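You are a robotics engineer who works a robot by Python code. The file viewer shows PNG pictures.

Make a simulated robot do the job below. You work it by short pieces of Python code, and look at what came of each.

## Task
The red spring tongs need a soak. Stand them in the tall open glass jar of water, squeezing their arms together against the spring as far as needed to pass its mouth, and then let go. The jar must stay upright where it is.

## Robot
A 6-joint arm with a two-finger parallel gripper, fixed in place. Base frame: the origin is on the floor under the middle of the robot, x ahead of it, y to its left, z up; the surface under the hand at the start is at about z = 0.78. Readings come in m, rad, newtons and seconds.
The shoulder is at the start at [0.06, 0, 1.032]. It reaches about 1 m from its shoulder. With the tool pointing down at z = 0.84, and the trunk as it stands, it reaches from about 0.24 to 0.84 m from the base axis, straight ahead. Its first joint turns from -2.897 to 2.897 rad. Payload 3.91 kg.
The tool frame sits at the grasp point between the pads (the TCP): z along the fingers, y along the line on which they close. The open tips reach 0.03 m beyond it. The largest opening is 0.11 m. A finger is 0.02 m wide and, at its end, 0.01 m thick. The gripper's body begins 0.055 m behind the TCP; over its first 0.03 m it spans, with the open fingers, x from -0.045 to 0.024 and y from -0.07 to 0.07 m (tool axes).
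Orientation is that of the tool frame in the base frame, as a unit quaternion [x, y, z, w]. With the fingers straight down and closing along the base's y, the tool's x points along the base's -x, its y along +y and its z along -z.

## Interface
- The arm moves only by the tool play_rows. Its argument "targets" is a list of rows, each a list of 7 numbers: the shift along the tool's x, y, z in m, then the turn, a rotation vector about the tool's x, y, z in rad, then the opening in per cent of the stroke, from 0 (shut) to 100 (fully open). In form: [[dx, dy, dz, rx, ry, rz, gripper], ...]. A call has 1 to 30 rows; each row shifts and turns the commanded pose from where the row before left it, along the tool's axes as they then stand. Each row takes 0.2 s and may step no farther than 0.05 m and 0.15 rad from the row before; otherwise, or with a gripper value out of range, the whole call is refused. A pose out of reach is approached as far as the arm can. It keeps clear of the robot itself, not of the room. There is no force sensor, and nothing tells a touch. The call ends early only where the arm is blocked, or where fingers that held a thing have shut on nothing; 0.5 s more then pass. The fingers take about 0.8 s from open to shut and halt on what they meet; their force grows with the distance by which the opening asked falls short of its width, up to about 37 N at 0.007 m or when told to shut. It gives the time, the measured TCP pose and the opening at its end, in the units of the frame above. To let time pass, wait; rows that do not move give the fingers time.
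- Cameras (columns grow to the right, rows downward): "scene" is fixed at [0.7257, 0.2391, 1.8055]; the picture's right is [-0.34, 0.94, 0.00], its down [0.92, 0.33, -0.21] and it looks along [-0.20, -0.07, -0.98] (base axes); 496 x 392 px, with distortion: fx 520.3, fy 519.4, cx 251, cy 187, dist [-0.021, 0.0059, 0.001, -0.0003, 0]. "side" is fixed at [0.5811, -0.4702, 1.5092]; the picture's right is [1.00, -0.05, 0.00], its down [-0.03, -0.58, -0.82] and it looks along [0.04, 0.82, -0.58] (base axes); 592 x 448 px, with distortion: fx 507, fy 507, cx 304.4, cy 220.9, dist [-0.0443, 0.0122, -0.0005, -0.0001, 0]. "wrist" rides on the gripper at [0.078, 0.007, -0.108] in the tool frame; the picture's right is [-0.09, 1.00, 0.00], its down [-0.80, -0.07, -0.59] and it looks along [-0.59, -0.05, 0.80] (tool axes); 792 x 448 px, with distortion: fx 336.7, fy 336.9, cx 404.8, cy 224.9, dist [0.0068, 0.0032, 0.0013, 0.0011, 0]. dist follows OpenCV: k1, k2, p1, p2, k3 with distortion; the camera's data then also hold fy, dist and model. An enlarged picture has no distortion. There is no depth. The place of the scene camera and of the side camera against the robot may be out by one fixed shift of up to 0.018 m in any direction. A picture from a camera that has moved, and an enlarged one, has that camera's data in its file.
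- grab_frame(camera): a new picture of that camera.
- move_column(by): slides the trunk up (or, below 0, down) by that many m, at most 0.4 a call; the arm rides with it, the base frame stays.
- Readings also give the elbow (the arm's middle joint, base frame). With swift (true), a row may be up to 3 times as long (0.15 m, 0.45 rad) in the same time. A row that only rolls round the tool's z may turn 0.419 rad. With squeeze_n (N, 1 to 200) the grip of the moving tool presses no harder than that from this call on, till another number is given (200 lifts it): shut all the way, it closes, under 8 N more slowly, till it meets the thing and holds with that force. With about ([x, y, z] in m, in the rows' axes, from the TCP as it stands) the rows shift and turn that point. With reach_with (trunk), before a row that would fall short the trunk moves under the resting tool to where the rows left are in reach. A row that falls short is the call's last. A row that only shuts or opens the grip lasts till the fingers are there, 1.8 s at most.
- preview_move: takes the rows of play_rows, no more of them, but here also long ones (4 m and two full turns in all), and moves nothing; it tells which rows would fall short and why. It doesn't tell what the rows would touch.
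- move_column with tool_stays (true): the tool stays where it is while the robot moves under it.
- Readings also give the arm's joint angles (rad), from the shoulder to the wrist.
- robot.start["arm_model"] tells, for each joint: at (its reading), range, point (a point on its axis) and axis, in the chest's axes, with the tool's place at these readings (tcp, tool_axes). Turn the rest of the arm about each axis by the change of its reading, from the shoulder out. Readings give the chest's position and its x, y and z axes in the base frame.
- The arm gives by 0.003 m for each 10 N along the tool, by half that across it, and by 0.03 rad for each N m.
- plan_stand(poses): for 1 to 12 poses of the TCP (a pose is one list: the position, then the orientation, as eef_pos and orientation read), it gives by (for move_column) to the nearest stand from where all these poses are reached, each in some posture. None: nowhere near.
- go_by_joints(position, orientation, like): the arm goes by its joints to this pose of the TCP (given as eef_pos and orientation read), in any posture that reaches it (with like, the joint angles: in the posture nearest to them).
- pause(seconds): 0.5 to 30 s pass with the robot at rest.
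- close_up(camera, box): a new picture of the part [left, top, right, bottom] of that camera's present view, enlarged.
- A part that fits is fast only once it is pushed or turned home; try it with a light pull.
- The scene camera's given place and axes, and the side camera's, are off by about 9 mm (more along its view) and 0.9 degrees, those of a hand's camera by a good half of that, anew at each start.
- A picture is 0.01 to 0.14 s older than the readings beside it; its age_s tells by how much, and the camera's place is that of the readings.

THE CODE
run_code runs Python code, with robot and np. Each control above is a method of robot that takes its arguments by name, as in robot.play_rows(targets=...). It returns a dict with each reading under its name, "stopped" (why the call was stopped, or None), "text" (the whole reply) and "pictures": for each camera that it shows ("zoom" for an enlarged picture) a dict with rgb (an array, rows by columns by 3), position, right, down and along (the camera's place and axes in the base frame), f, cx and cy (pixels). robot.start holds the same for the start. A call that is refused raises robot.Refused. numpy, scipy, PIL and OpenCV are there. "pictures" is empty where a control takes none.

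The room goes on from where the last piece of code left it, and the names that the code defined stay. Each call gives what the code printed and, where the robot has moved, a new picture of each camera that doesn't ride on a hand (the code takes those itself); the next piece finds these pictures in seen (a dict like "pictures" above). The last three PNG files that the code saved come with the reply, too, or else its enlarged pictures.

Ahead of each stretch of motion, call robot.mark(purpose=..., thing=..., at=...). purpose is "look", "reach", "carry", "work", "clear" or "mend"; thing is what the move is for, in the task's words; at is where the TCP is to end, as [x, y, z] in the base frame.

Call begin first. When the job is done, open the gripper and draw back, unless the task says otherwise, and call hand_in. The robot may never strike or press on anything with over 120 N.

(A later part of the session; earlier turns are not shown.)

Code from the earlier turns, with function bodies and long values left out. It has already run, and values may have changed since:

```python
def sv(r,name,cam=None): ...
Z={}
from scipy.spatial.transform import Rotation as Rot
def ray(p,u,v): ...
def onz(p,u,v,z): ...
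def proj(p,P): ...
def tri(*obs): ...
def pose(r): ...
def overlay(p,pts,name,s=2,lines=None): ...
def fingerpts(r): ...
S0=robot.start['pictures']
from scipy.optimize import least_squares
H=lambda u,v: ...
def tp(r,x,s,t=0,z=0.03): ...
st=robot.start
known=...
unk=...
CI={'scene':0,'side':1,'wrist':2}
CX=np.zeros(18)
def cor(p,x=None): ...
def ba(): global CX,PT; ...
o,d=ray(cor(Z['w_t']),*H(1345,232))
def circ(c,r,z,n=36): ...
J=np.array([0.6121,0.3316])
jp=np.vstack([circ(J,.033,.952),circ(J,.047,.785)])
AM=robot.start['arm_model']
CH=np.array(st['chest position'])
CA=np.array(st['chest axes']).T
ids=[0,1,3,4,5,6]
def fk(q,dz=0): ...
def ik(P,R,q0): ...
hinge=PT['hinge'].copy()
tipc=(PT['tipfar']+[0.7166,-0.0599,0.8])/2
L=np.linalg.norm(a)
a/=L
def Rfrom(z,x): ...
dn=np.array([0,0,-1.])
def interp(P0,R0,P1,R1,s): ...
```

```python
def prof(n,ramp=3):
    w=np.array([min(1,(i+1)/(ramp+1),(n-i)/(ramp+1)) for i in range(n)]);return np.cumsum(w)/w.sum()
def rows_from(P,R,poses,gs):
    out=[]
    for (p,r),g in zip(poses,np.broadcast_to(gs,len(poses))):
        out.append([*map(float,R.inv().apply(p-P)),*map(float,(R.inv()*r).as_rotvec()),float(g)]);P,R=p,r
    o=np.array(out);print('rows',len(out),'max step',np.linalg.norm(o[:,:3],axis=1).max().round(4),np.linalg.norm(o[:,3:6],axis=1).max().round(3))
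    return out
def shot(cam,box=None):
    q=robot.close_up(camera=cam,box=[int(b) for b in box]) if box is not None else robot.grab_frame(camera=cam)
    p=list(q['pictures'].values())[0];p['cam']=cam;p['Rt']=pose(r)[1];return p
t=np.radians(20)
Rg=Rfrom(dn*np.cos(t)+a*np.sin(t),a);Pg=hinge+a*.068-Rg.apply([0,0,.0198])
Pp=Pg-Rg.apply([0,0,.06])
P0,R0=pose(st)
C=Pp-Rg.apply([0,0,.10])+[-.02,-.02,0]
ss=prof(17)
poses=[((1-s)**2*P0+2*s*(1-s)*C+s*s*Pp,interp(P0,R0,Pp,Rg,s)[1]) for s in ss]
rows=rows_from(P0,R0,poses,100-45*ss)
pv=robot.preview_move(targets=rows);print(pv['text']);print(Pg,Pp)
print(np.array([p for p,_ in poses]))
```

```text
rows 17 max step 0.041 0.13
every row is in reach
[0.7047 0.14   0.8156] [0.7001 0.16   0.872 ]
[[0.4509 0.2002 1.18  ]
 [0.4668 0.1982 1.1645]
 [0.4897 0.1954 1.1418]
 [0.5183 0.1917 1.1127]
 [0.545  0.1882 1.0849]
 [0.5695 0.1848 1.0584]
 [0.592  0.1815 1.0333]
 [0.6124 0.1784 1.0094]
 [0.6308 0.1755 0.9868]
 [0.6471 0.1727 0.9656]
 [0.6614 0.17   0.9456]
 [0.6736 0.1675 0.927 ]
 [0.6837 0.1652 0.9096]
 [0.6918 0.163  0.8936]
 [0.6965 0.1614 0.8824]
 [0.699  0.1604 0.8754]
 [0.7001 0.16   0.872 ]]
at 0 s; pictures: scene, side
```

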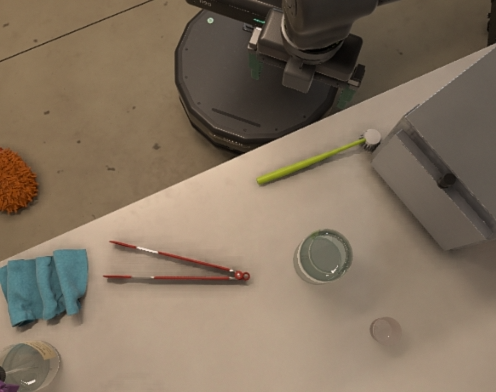

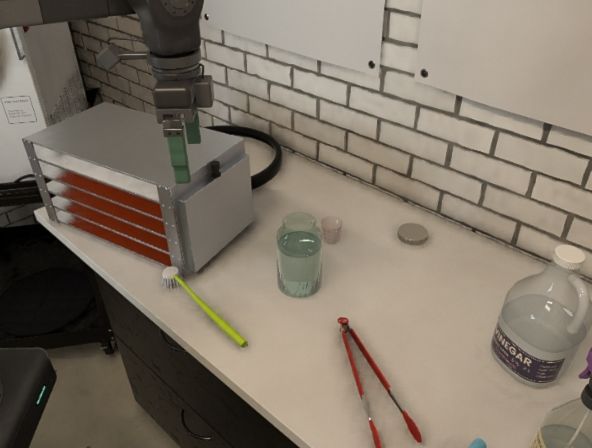

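```python
robot.mark(purpose='reach',thing='red spring tongs',at=Pg.tolist())
r=robot.play_rows(targets=rows);print(r['text']);r1=r
Z['w1']=shot('wrist')
def box(cam,P,w,h):
    u,v=proj(cor(S0[cam]),P)[0];Hh,W=S0[cam]['rgb'].shape[:2]
    u=np.clip(u,w/2,W-w/2);v=np.clip(v,h/2,Hh-h/2);return [u-w/2,v-h/2,u+w/2,v+h/2]
Z['si1']=shot('side',box('side',Pp+[0,0,-.04],130,100))
Z['sc1']=shot('scene',box('scene',Pp,160,125))
pts=np.vstack([fingerpts(r),[PT['hinge'],PT['ring'],PT['slf'],PT['sln'],hinge+a*.068]])
overlay(cor(Z['w1']),pts,'a.png');overlay(cor(Z['si1']),pts,'b.png');overlay(cor(Z['sc1']),pts,'c.png')
```

```text
time_s: 4.8
eef_pos: [0.6989, 0.1602, 0.8707]
orientation: [0.771, -0.613, 0.134, 0.109]
opening: 0.0598
joint angles: [-0.442, 1.107, 0.0, 0.993, -0.375, 1.148, -1.183]
elbow: [0.3835, 0.1577, 1.2655]
joints allow a turn about the tool's z of: [4.189, -1.745]
trunk travel left (down, up): [-0.447, 0.093]
chest position: [0.0011, 0.0014, 1.0314]
chest axes: [[1.0, 0.0, -0.0018], [0.0, 1.0, -0.001], [0.0018, 0.001, 1.0]]
at 5 s; pictures: scene, side, a.png, b.png, c.png
```

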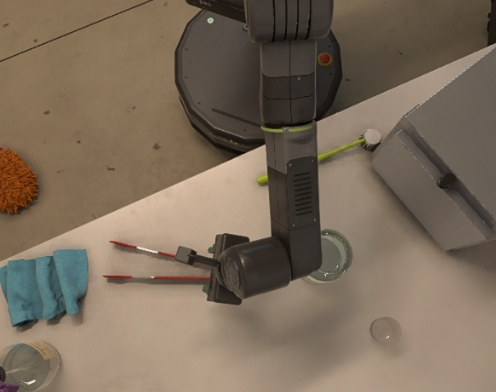

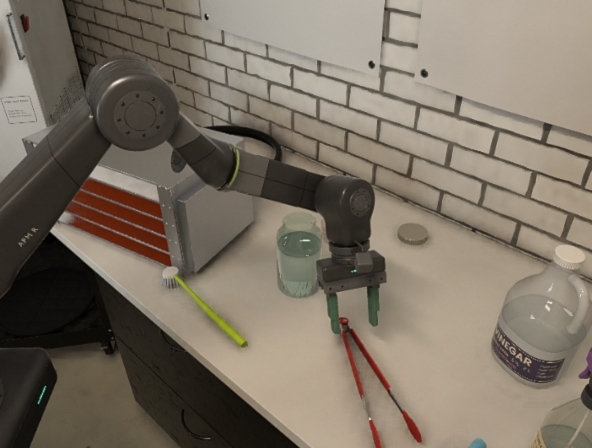

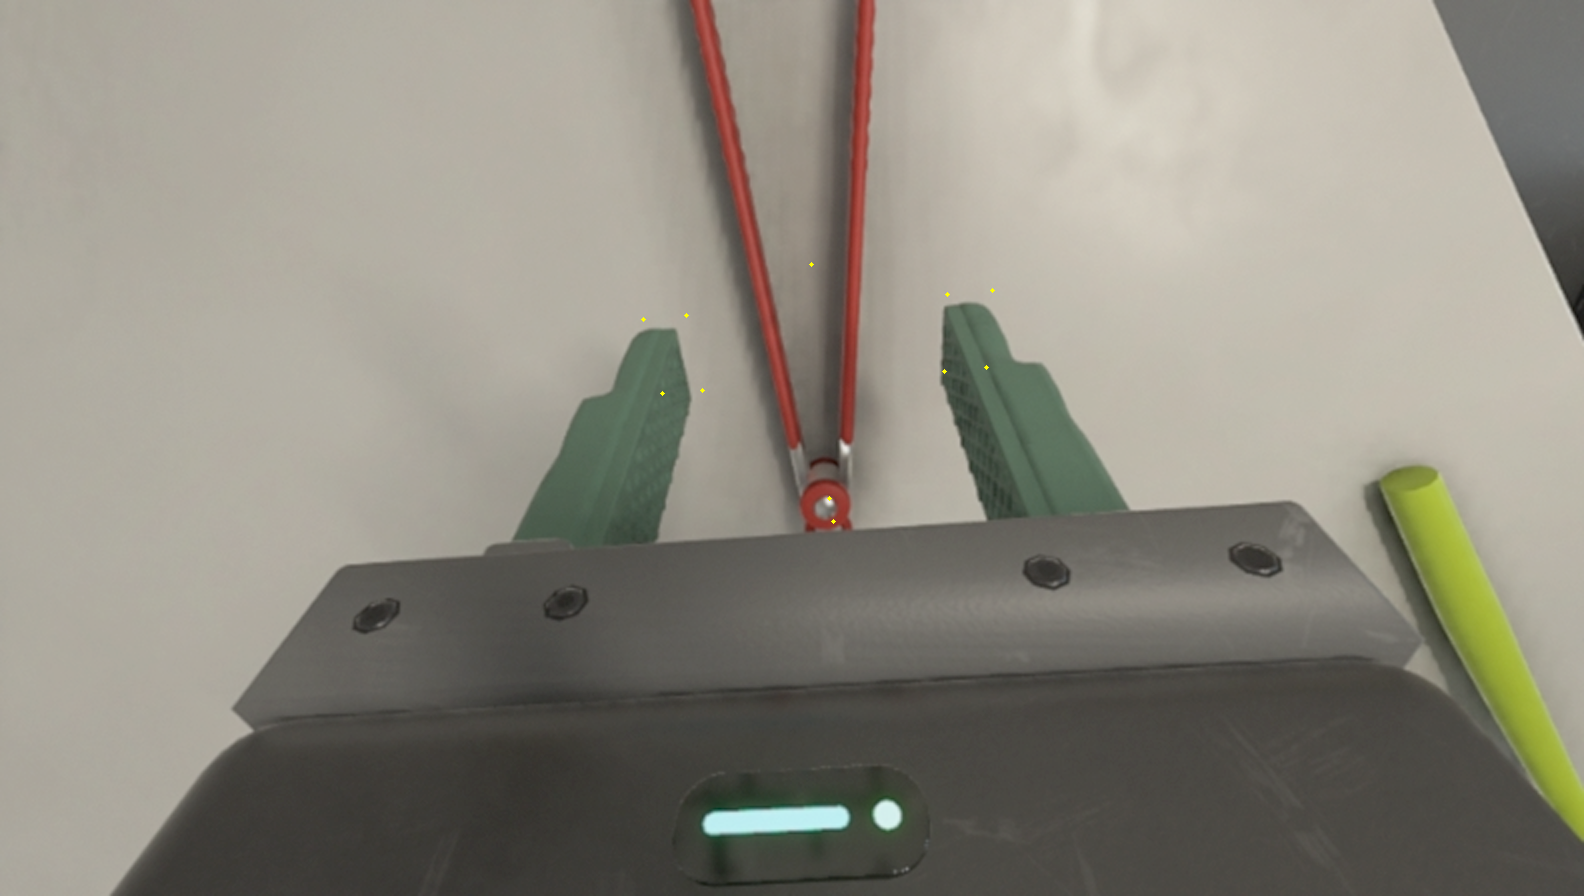

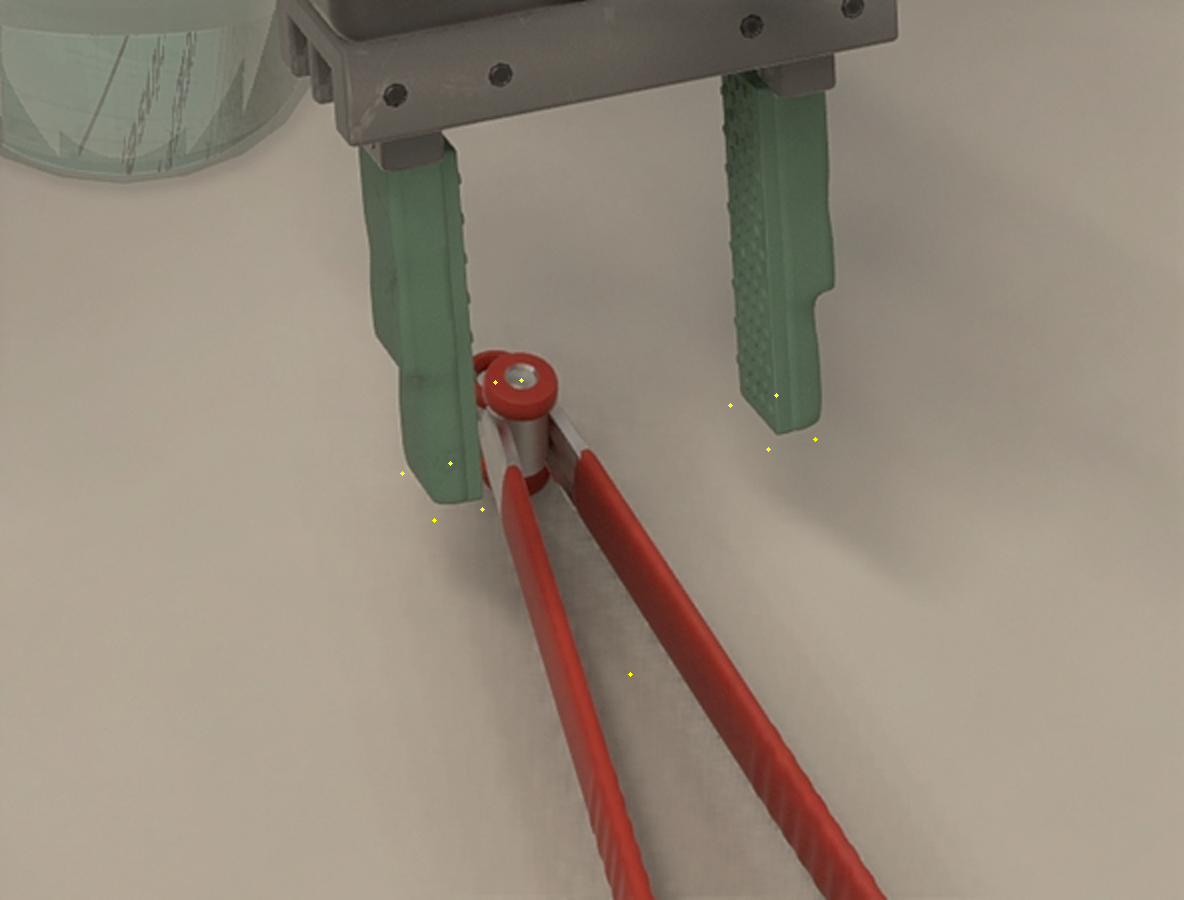

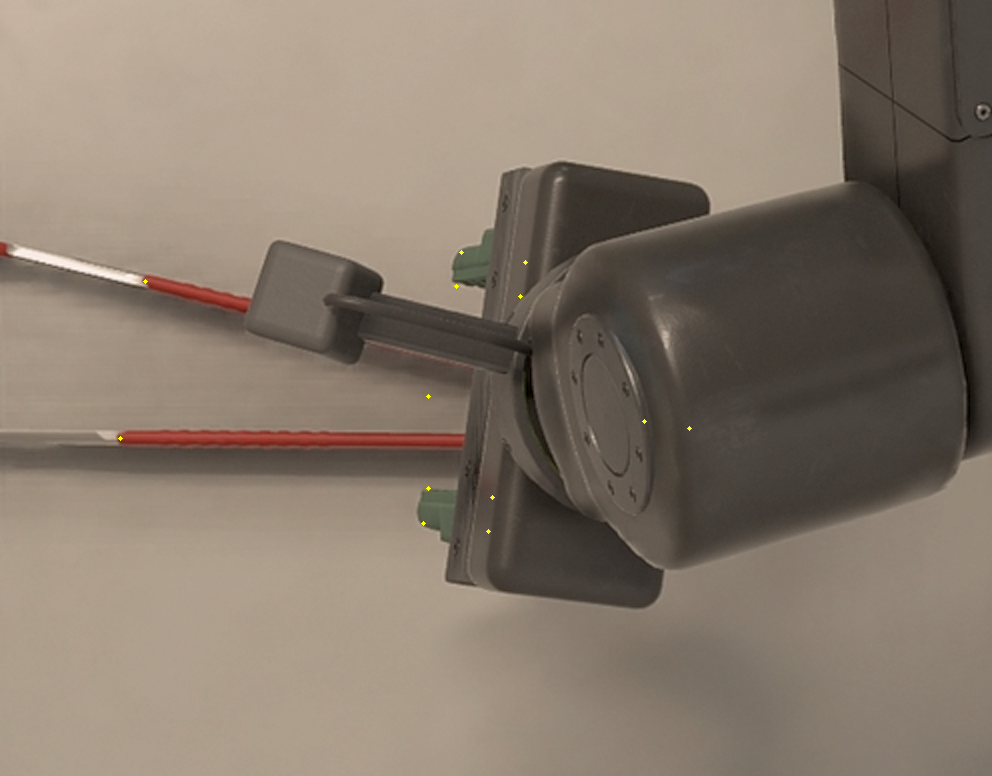

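```python
for p,rr in((Z['w0'],st),(Z['w1'],r1)):
    P,R=pose(rr);print(R.inv().apply(p['position']-P),R.inv().apply(p['along']),R.inv().apply(p['right']), fk(rr['joint angles'])[0]-P)
known+=[(Z['w1'],H(676,329),tp(r1,.01,-1)),(Z['w1'],H(691,399),tp(r1,-.01,-1)),(Z['w1'],H(944,307),tp(r1,.01,1)),(Z['w1'],H(941,378),tp(r1,-.01,1)),
(Z['si1'],H(482,499),tp(r1,.01,1)),(Z['si1'],H(777,434),tp(r1,.01,-1)),(Z['si1'],H(741,393),tp(r1,-.01,-1)),
(Z['sc1'],H(451,283),tp(r1,.01,1)),(Z['sc1'],H(421,488),tp(r1,.01,-1))]
unk['hinge']+=[(Z['w1'],H(825,507)),(Z['si1'],H(521,376))]
unk['brend']+=[(Z['w1'],H(1410,479))]
s=ba()
print('mouth',tri((cor(Z['sc_j']),268,182),(cor(Z['si_j']),293,91)))
tn=onz(cor(Z['sc_t']),53,128,PT['tipfar'][2]);print(tn)
print('hinge bottom cap',tri((cor(Z['w_t']),*H(1345,236)),(cor(Z['si1']),*H(515,468))))
```

```text
[ 0.0783  0.0072 -0.1059] [-0.5907 -0.052   0.8052] [-0.0874  0.9962  0.0003] [-0.0007  0.0005 -0.001 ]
[ 0.0773  0.0056 -0.1092] [-0.5907 -0.0526  0.8052] [-0.0866  0.9962  0.0016] [-0.0015 -0.0003  0.001 ]
cost 37.712502339690985 109 max 2.5254941021900104
[[ 0.0065 -0.0063  0.0039  0.005   0.0102  0.0061]
 [-0.0009  0.004   0.011  -0.0054 -0.0019  0.0035]
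 [-0.0028 -0.0013 -0.003  -0.008   0.002  -0.0011]]
hinge [0.6902 0.2018 0.8076] [0.0005 0.0006 0.0011]
tipfar [ 0.7822 -0.0443  0.7941] [0.0008 0.0007 0.0014]
ring [0.6867 0.2148 0.793 ] [0.0009 0.0007 0.0022]
slf [0.7505 0.0511 0.8001] [0.0007 0.0006 0.0013]
sln [0.7032 0.0401 0.7998] [0.0007 0.0006 0.0013]
brend [0.5006 0.1716 0.7853] [0.0006 0.0007 0.0009]
brhead [0.3373 0.3575 0.8082] [0.0012 0.0016 0.002 ]
knob [0.4398 0.4713 1.0043] [0.0008 0.0012 0.0015]
mouth (array([0.6112, 0.3335, 0.9469]), [0.001, 0.001])
[ 0.7162 -0.0593  0.7941]
hinge bottom cap (array([0.6899, 0.2018, 0.7797]), [0.0001, 0.0001])
at 5 s; pictures: none, as the robot has not moved
```

```python
hinge=np.r_[PT['hinge'][:2],.7925]
a=(PT['tipfar']+tn)/2-hinge;a[2]=0;L=np.linalg.norm(a);a/=L;print(a,L)
Pc,Rc=Pp+[-.0008,0,-.0007],Rg
Pg=hinge+a*.068-Rg.apply([0,0,.0218]);print(Pg)
ss=prof(5,2)
rows=rows_from(Pc,Rc,[interp(Pc,Rc,Pg,Rg,s) for s in ss],55-10*ss)
rows+=[[0,0,0,0,0,0,0]]
robot.mark(purpose='reach',thing='red spring tongs',at=Pg.tolist())
r=robot.play_rows(targets=rows,squeeze_n=28);print(r['text']);r2=r;Pc=Pg.copy()
Z['w2']=shot('wrist')
Z['si2']=shot('side',[290,300,480,448])
Z['sc2']=shot('scene',[90,205,270,325])
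pts=fingerpts(r)
overlay(cor(Z['w2']),pts,'a.png');overlay(cor(Z['si2']),pts,'b.png');overlay(cor(Z['sc2']),pts,'c.png')
```

```text
[ 0.2266 -0.974   0.    ] 0.2603612472027982
[0.7039 0.1428 0.813 ]
rows 5 max step 0.0203 0.0
time_s: 7.7
eef_pos: [0.7026, 0.1435, 0.8137]
orientation: [0.772, -0.611, 0.137, 0.111]
opening: 0.0129
joint angles: [-0.415, 1.19, 0.0, 1.005, -0.401, 1.052, -1.164]
elbow: [0.4108, 0.1524, 1.2371]
joints allow a turn about the tool's z of: [4.189, -1.745]
trunk travel left (down, up): [-0.447, 0.093]
chest position: [0.0013, 0.0013, 1.0314]
chest axes: [[1.0, -0.0001, -0.0019], [0.0001, 1.0, -0.0008], [0.0019, 0.0008, 1.0]]
at 8 s; pictures: scene, side, a.png, b.png, c.png
```

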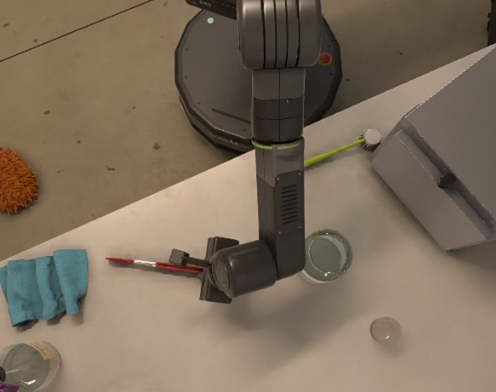

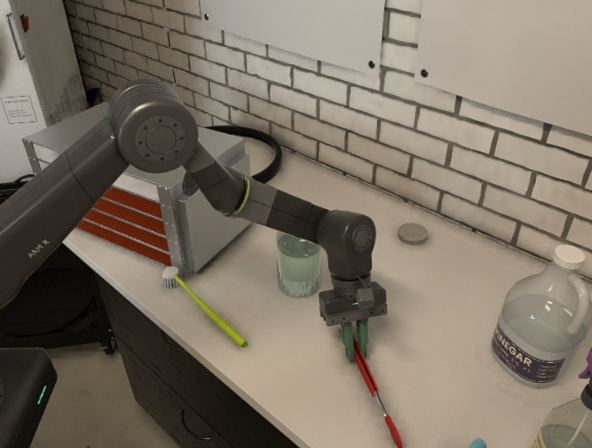

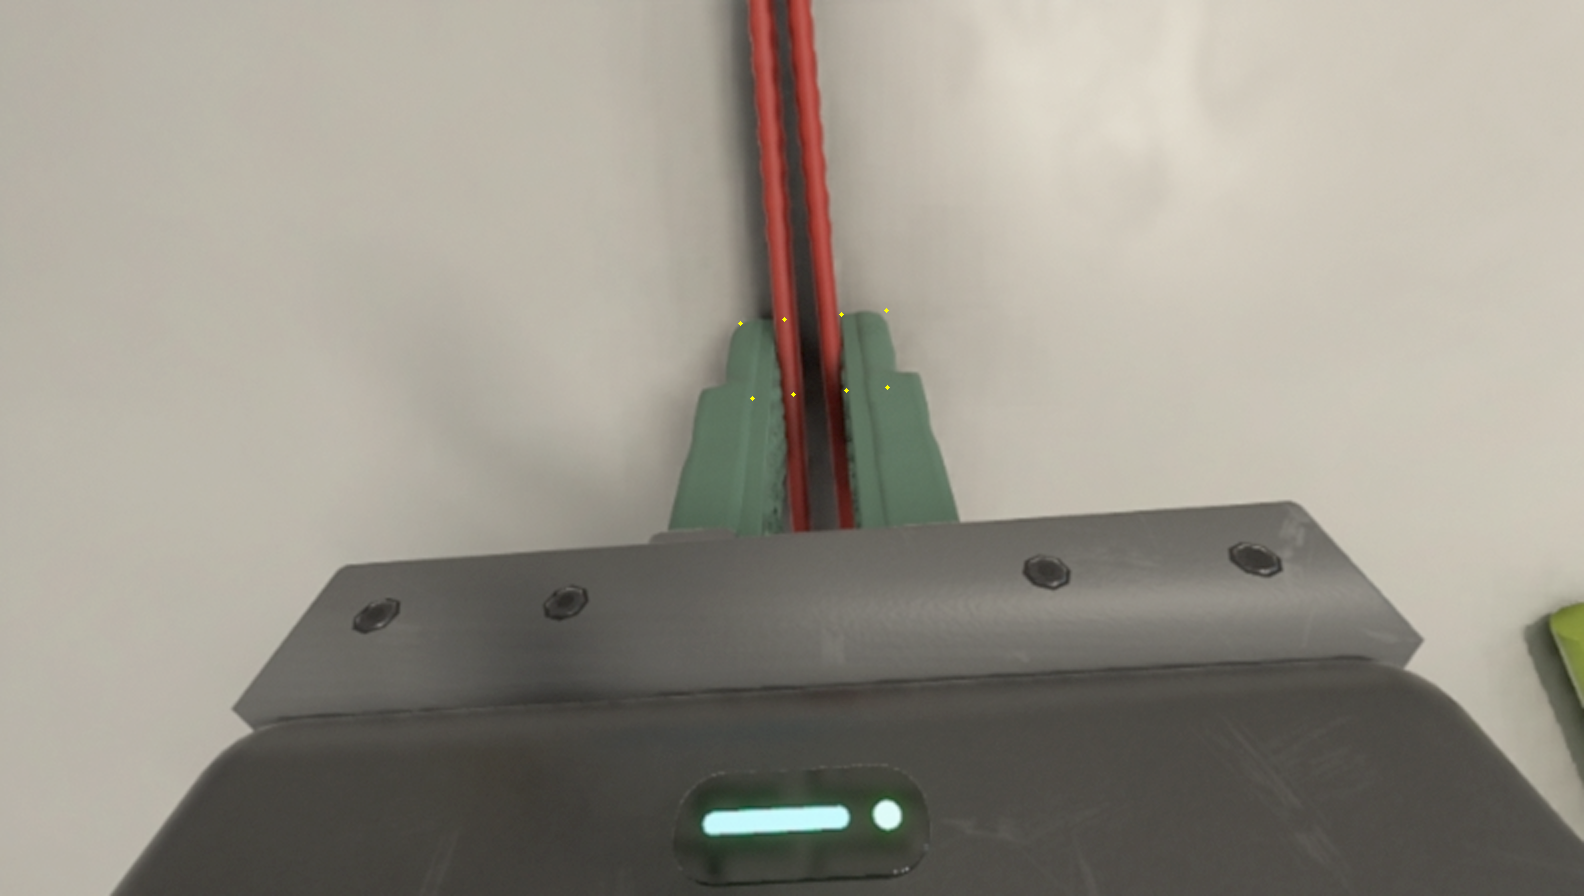

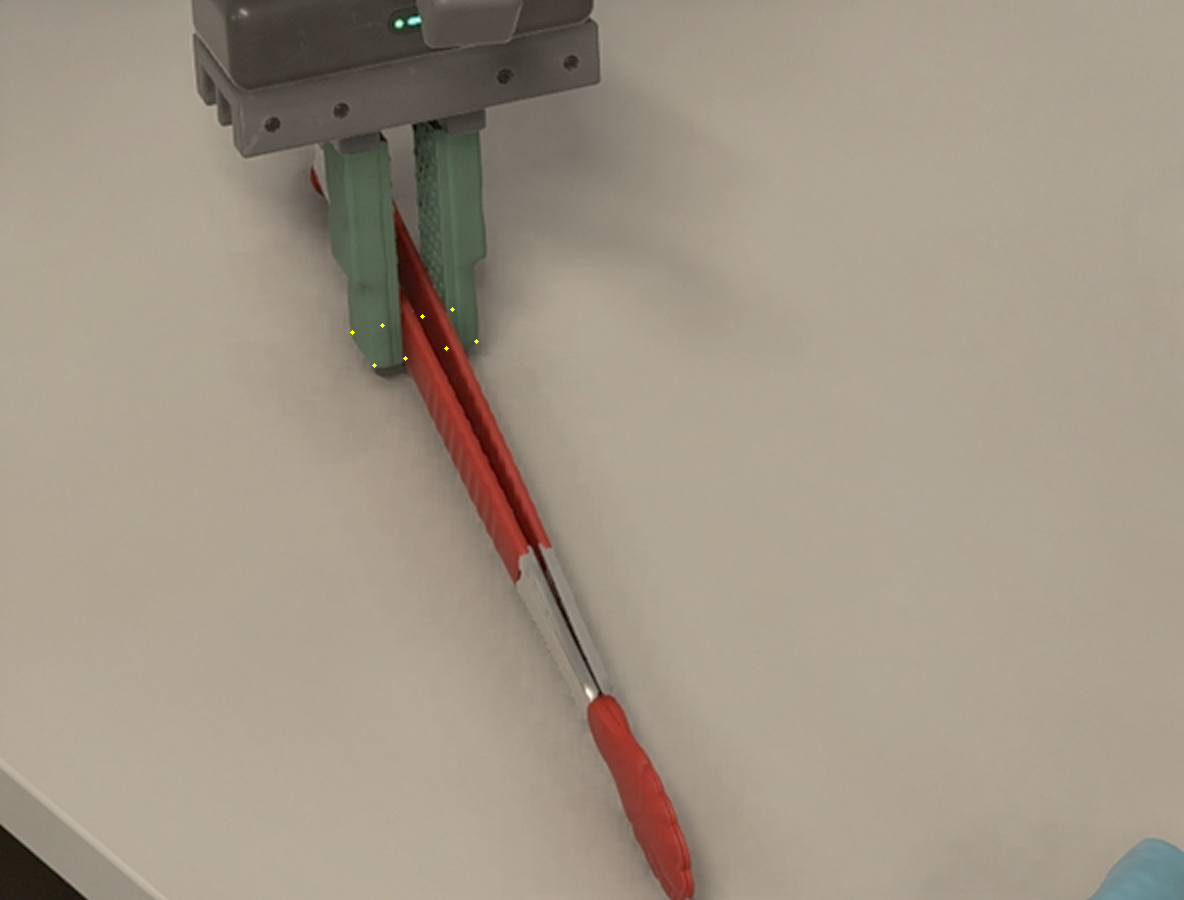

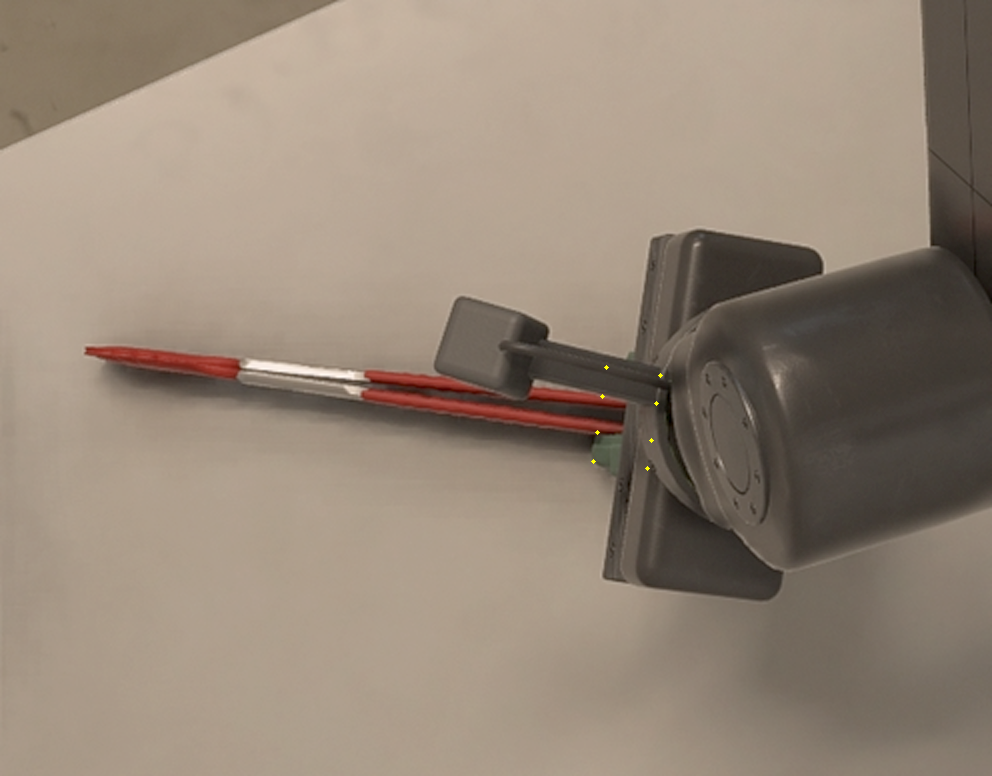

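```python
tipw=onz(cor(Z['sc2']),*H(85,351),.7935);print(tipw)
tipT=Rg.inv().apply(tipw-(Pg+[-.0007,0,0]));print('tip in tool',tipT)
hd=np.radians(65);h=np.array([np.cos(hd),np.sin(hd),0])
Rj=Rfrom(h*np.cos(t)+dn*np.sin(t),dn)
J=np.array([0.6112,0.3335])
Pa=np.r_[J,.975]-Rj.apply(tipT);print(Pa)
Pc=Pg+[-.0007,0,0]
n=23;ss=prof(n,3)
B1=Pc+[0,0,.18];B2=Pa+[0.02,-.06,.02]
rs=np.r_[0,0,prof(n-2,4)]
poses=[((1-s)**3*Pc+3*s*(1-s)**2*B1+3*s*s*(1-s)*B2+s**3*Pa,interp(Pc,Rg,Pa,Rj,u)[1]) for s,u in zip(ss,rs)]
q=np.array(r['joint angles'])
for p,R in poses:
    T=p+R.apply(tipT);q,e=ik(p,R,q);print(p,T,round(np.linalg.norm(T[:2]-J),3),q.round(2))
rows=rows_from(Pc,Rg,poses,0)
print(robot.preview_move(targets=rows)['text'])
```

```text
[ 0.7494 -0.0532  0.7935]
tip in tool [ 0.1826 -0.0007  0.0872]
[0.6024 0.3161 1.1764]
[0.7032 0.1429 0.8197] [ 0.7493 -0.0531  0.8003] 0.411 [-0.41  1.18  0.    1.   -0.4   1.06 -1.17]
[0.7029 0.1433 0.8333] [ 0.7491 -0.0527  0.8138] 0.41 [-0.42  1.16  0.    1.   -0.39  1.08 -1.18]
[0.7019 0.1447 0.8538] [ 0.7469 -0.0512  0.8307] 0.408 [-0.41  1.13  0.    1.01 -0.37  1.1  -1.19]
[0.6997 0.1478 0.8811] [ 0.7424 -0.0476  0.8509] 0.403 [-0.41  1.08  0.    1.01 -0.33  1.12 -1.21]
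[0.6965 0.1523 0.9083] [ 0.7359 -0.0419  0.8675] 0.396 [-0.41  1.02  0.    1.01 -0.27  1.14 -1.23]
[0.6925 0.1581 0.9352] [ 0.7276 -0.0334  0.8803] 0.385 [-0.4   0.97  0.    1.01 -0.2   1.15 -1.25]
[0.6878 0.1651 0.9617] [ 0.7177 -0.0215  0.8894] 0.371 [-0.39  0.92  0.    1.01 -0.11  1.16 -1.27]
[0.6824 0.173  0.9874] [ 0.7075 -0.0069  0.8983] 0.354 [-0.38  0.87  0.    1.02 -0.02  1.16 -1.28]
[0.6766 0.1818 1.0123] [0.6972 0.0103 0.907 ] 0.334 [-0.37  0.82  0.    1.02  0.07  1.16 -1.28]
[0.6703 0.1914 1.0362] [0.6869 0.0299 0.9155] 0.313 [-0.36  0.77  0.    1.03  0.16  1.16 -1.28]
[0.6637 0.2017 1.0589] [0.6767 0.0516 0.9238] 0.289 [-0.35  0.73  0.    1.03  0.24  1.15 -1.28]
[0.6569 0.2124 1.0801] [0.6669 0.0752 0.9317] 0.264 [-0.34  0.69  0.    1.05  0.33  1.14 -1.27]
[0.6499 0.2235 1.0998] [0.6575 0.1005 0.9393] 0.238 [-0.34  0.65  0.    1.06  0.41  1.12 -1.26]
[0.6431 0.2349 1.1176] [0.6487 0.1272 0.9465] 0.21 [-0.33  0.61  0.    1.08  0.5   1.09 -1.26]
[0.6363 0.2465 1.1336] [0.6406 0.155  0.9532] 0.181 [-0.33  0.58  0.    1.1   0.59  1.06 -1.26]
[0.6297 0.258  1.1473] [0.6333 0.1836 0.9592] 0.152 [-0.33  0.55  0.    1.13  0.68  1.02 -1.27]
[0.6235 0.2694 1.1588] [0.6269 0.2128 0.9646] 0.122 [-0.33  0.53  0.    1.16  0.78  0.97 -1.29]
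[0.6177 0.2806 1.1677] [0.6216 0.2422 0.9691] 0.092 [-0.33  0.51  0.    1.19  0.88  0.92 -1.32]
[0.6124 0.2914 1.1739] [0.6174 0.2716 0.9726] 0.062 [-0.33  0.49  0.    1.23  1.    0.87 -1.37]
[0.6078 0.3018 1.1772] [0.6141 0.2968 0.9751] 0.037 [-0.33  0.48  0.    1.26  1.11  0.83 -1.42]
[0.6049 0.3092 1.1777] [0.6123 0.3154 0.9756] 0.018 [-0.33  0.48  0.    1.28  1.2   0.8  -1.47]
[0.6031 0.3138 1.177 ] [0.6115 0.3275 0.9753] 0.006 [-0.33  0.48  0.    1.3   1.26  0.78 -1.51]
[0.6024 0.3161 1.1764] [0.6112 0.3335 0.975 ] 0.0 [-0.33  0.48  0.    1.31  1.3   0.78 -1.53]
rows 23 max step 0.0278 0.099
every row is in reach
at 8 s; pictures: scene, side
```

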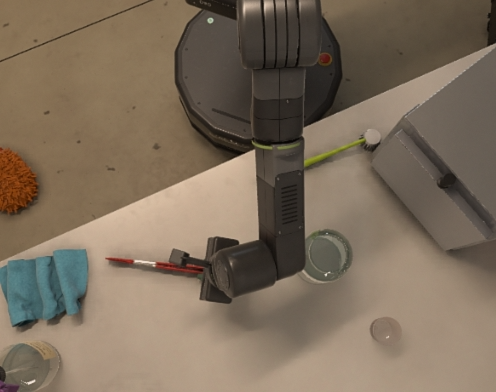

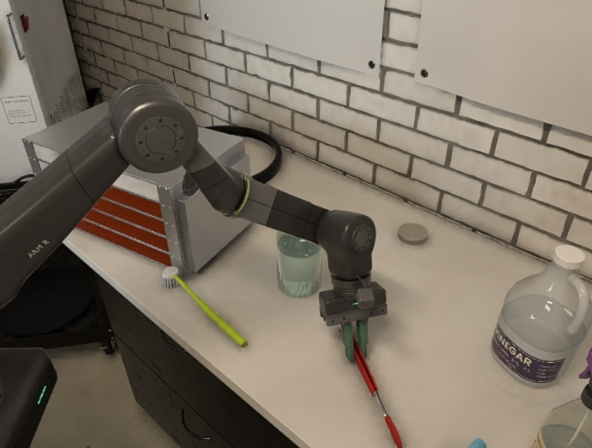

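```python
robot.mark(purpose='carry',thing='red spring tongs',at=Pa.tolist())
r=robot.play_rows(targets=rows);print(r['text']);r3=r;Pc=Pa.copy()
Z['w3']=shot('wrist')
Z['si3']=shot('side',[215,150,385,280])
Z['sc3']=shot('scene',[270,205,390,300])
P,R=pose(r);T=P+R.apply(tipT);print(T,(R*Rj.inv()).as_rotvec())
pts=np.vstack([fingerpts(r),[T],circ(J,.0325,.947)])
overlay(cor(Z['w3']),pts,'a.png');overlay(cor(Z['si3']),pts,'b.png');overlay(cor(Z['sc3']),pts,'c.png')
```

```text
time_s: 12.6
eef_pos: [0.6043, 0.3156, 1.1763]
orientation: [-0.441, 0.691, 0.31, 0.481]
opening: 0.0129
joint angles: [-0.332, 0.482, 0.0, 1.307, 1.292, 0.784, -1.527]
elbow: [0.2055, 0.0492, 1.4352]
joints allow a turn about the tool's z of: [4.538, -1.396]
trunk travel left (down, up): [-0.447, 0.093]
chest position: [0.0016, -0.0001, 1.0305]
chest axes: [[1.0, 0.0, -0.0011], [0.0, 1.0, -0.0006], [0.0011, 0.0006, 1.0]]
[0.6121 0.3328 0.9749] [-0.0008  0.005   0.0045]
at 13 s; pictures: scene, side, a.png, b.png, c.png
```

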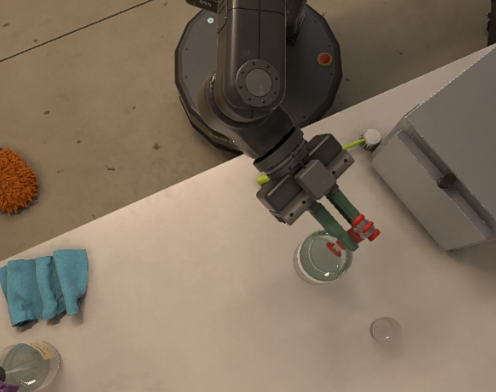

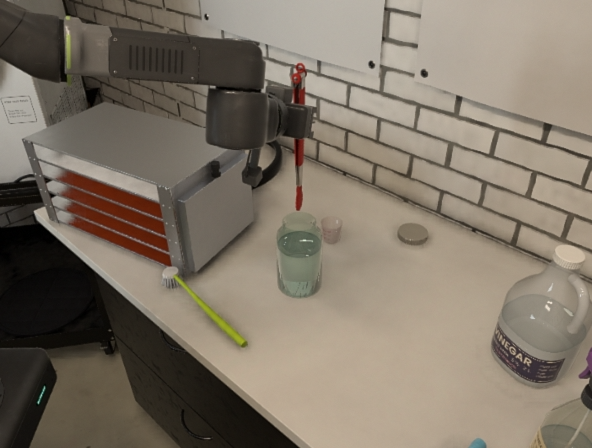

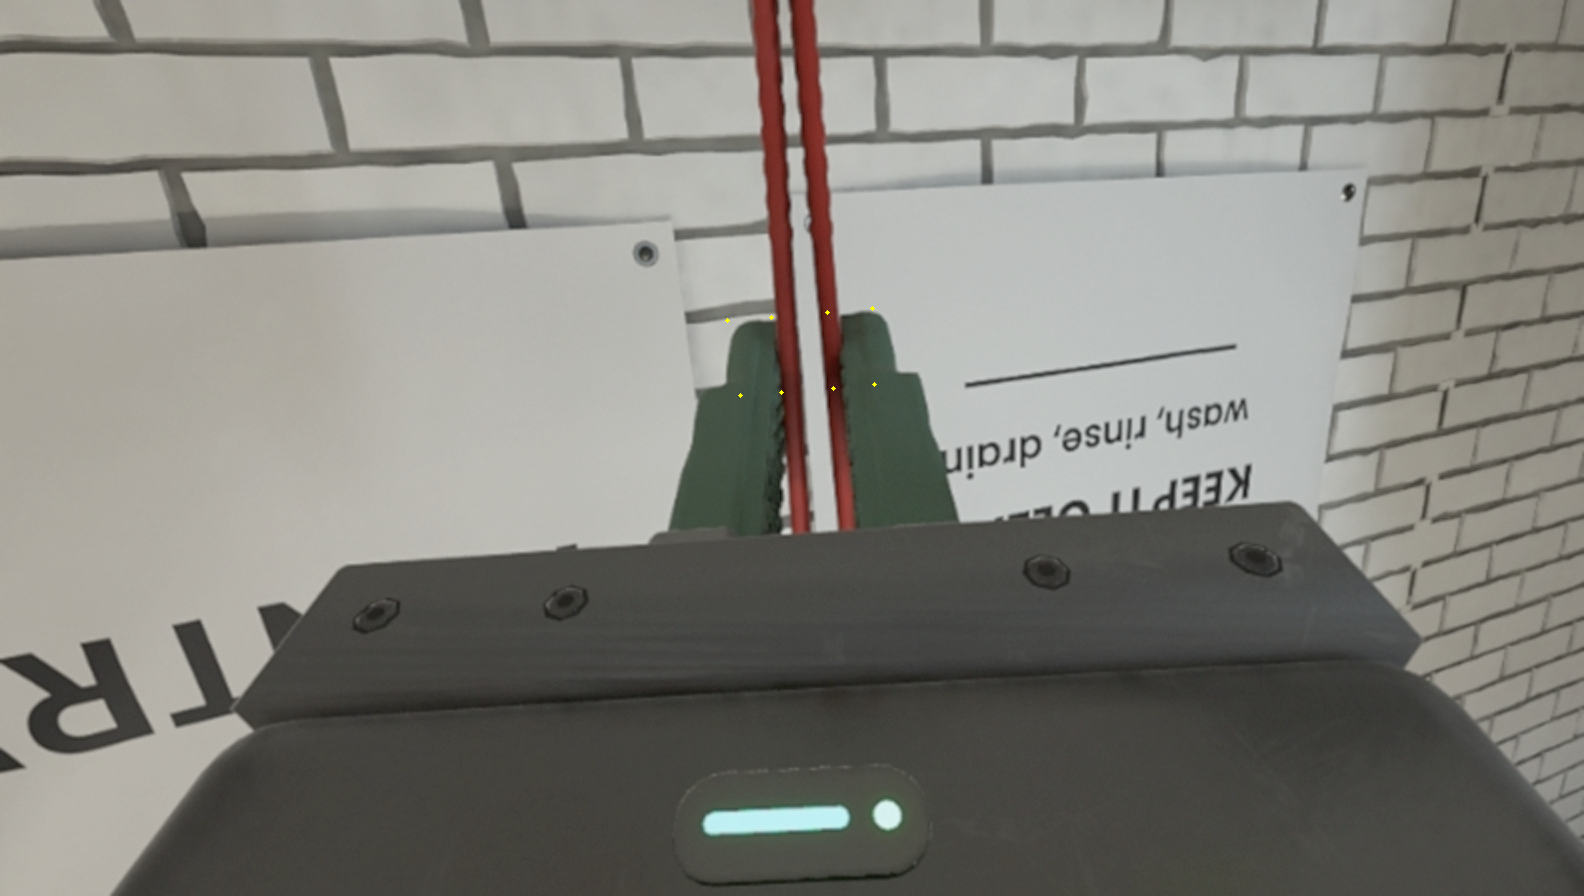

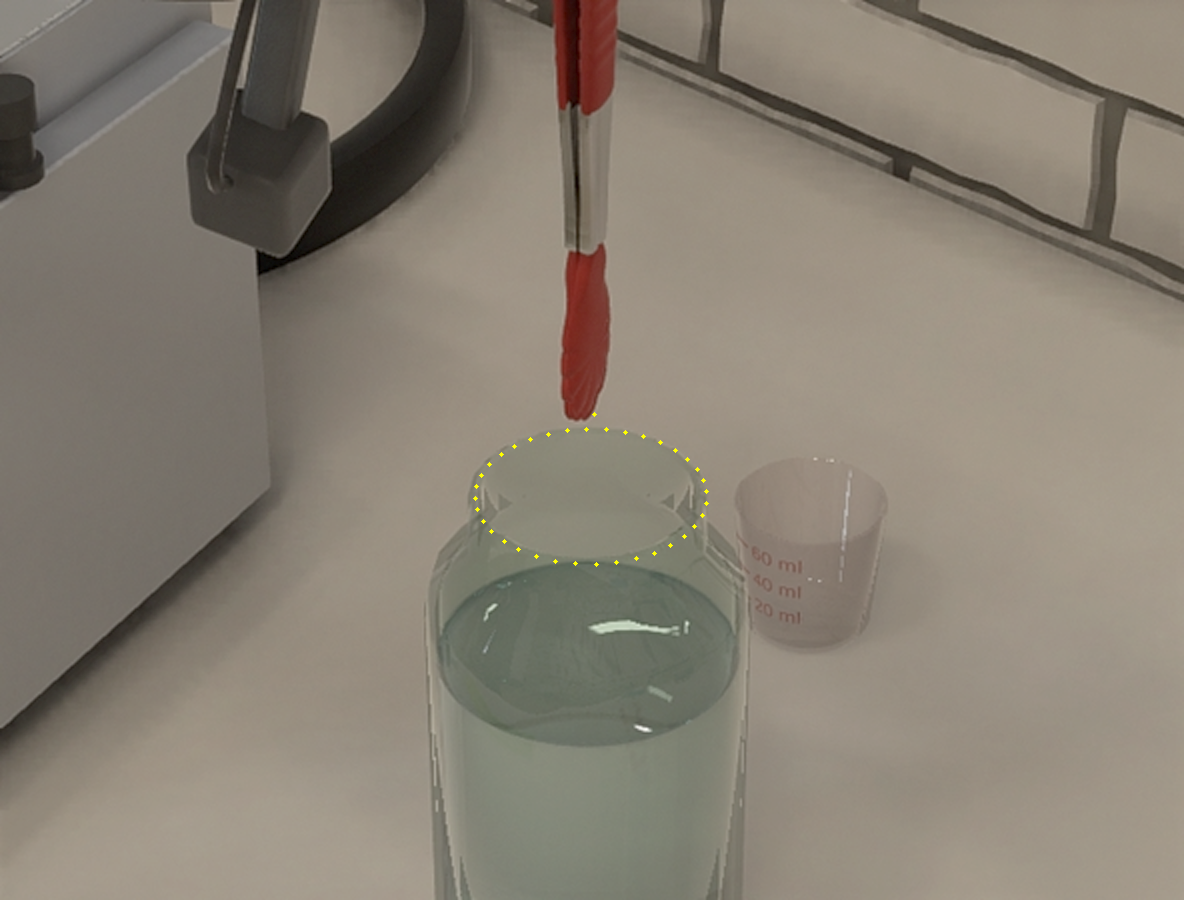

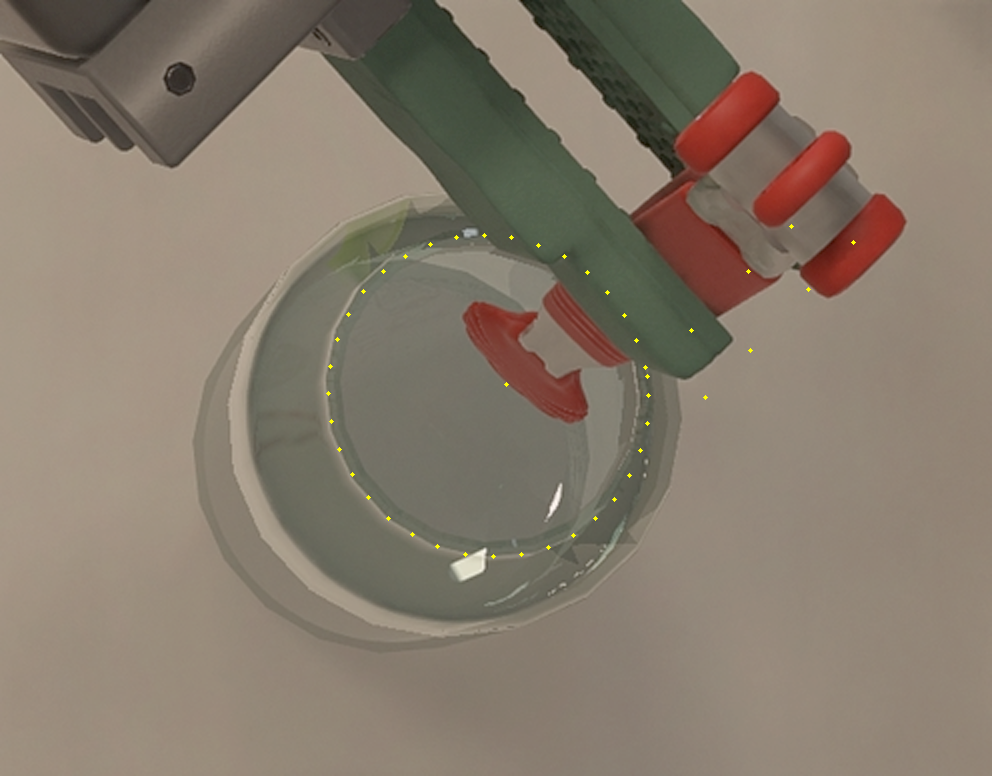

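```python
tp3=tri((cor(Z['si3']),*H(579,419)),(cor(Z['sc3']),*H(509,371)));print(tp3)
Pd=Pc+[.002,0,-.189]
ss=prof(13,4)
rows=rows_from(Pc,Rj,[interp(Pc,Rj,Pd,Rj,s) for s in ss],0)
robot.mark(purpose='carry',thing='red spring tongs into the glass jar',at=Pd.tolist())
r=robot.play_rows(targets=rows);print(r['text']);r4=r;Pc=Pd.copy()
Z['w4']=shot('wrist')
Z['si4']=shot('side',[205,150,405,310])
Z['sc4']=shot('scene',[270,205,390,300])
P,R=pose(r);T=P+R.apply(tipT);print(Pd,T,(R*Rj.inv()).as_rotvec())
pts=np.vstack([[T],circ(J,.0325,.947)])
overlay(cor(Z['w4']),pts,'a.png');overlay(cor(Z['si4']),pts,'b.png');overlay(cor(Z['sc4']),pts,'c.png')
```

```text
(array([0.6085, 0.333 , 0.973 ]), [0.0006, 0.0006])
rows 13 max step 0.021 0.0
time_s: 15.6
eef_pos: [0.6041, 0.3154, 0.9872]
orientation: [-0.441, 0.691, 0.31, 0.481]
opening: 0.0129
joint angles: [-0.276, 0.789, 0.0, 1.445, 1.716, 0.805, -2.159]
elbow: [0.3186, 0.0733, 1.372]
joints allow a turn about the tool's z of: [5.061, -0.698]
trunk travel left (down, up): [-0.447, 0.093]
chest position: [0.0018, 0.0, 1.0305]
chest axes: [[1.0, 0.0, -0.0014], [0.0, 1.0, -0.0006], [0.0014, 0.0006, 1.0]]
[0.6044 0.3161 0.9874] [0.6119 0.3326 0.7858] [-0.0008  0.005   0.0045]
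at 16 s; pictures: scene, side, a.png, b.png, c.png
```

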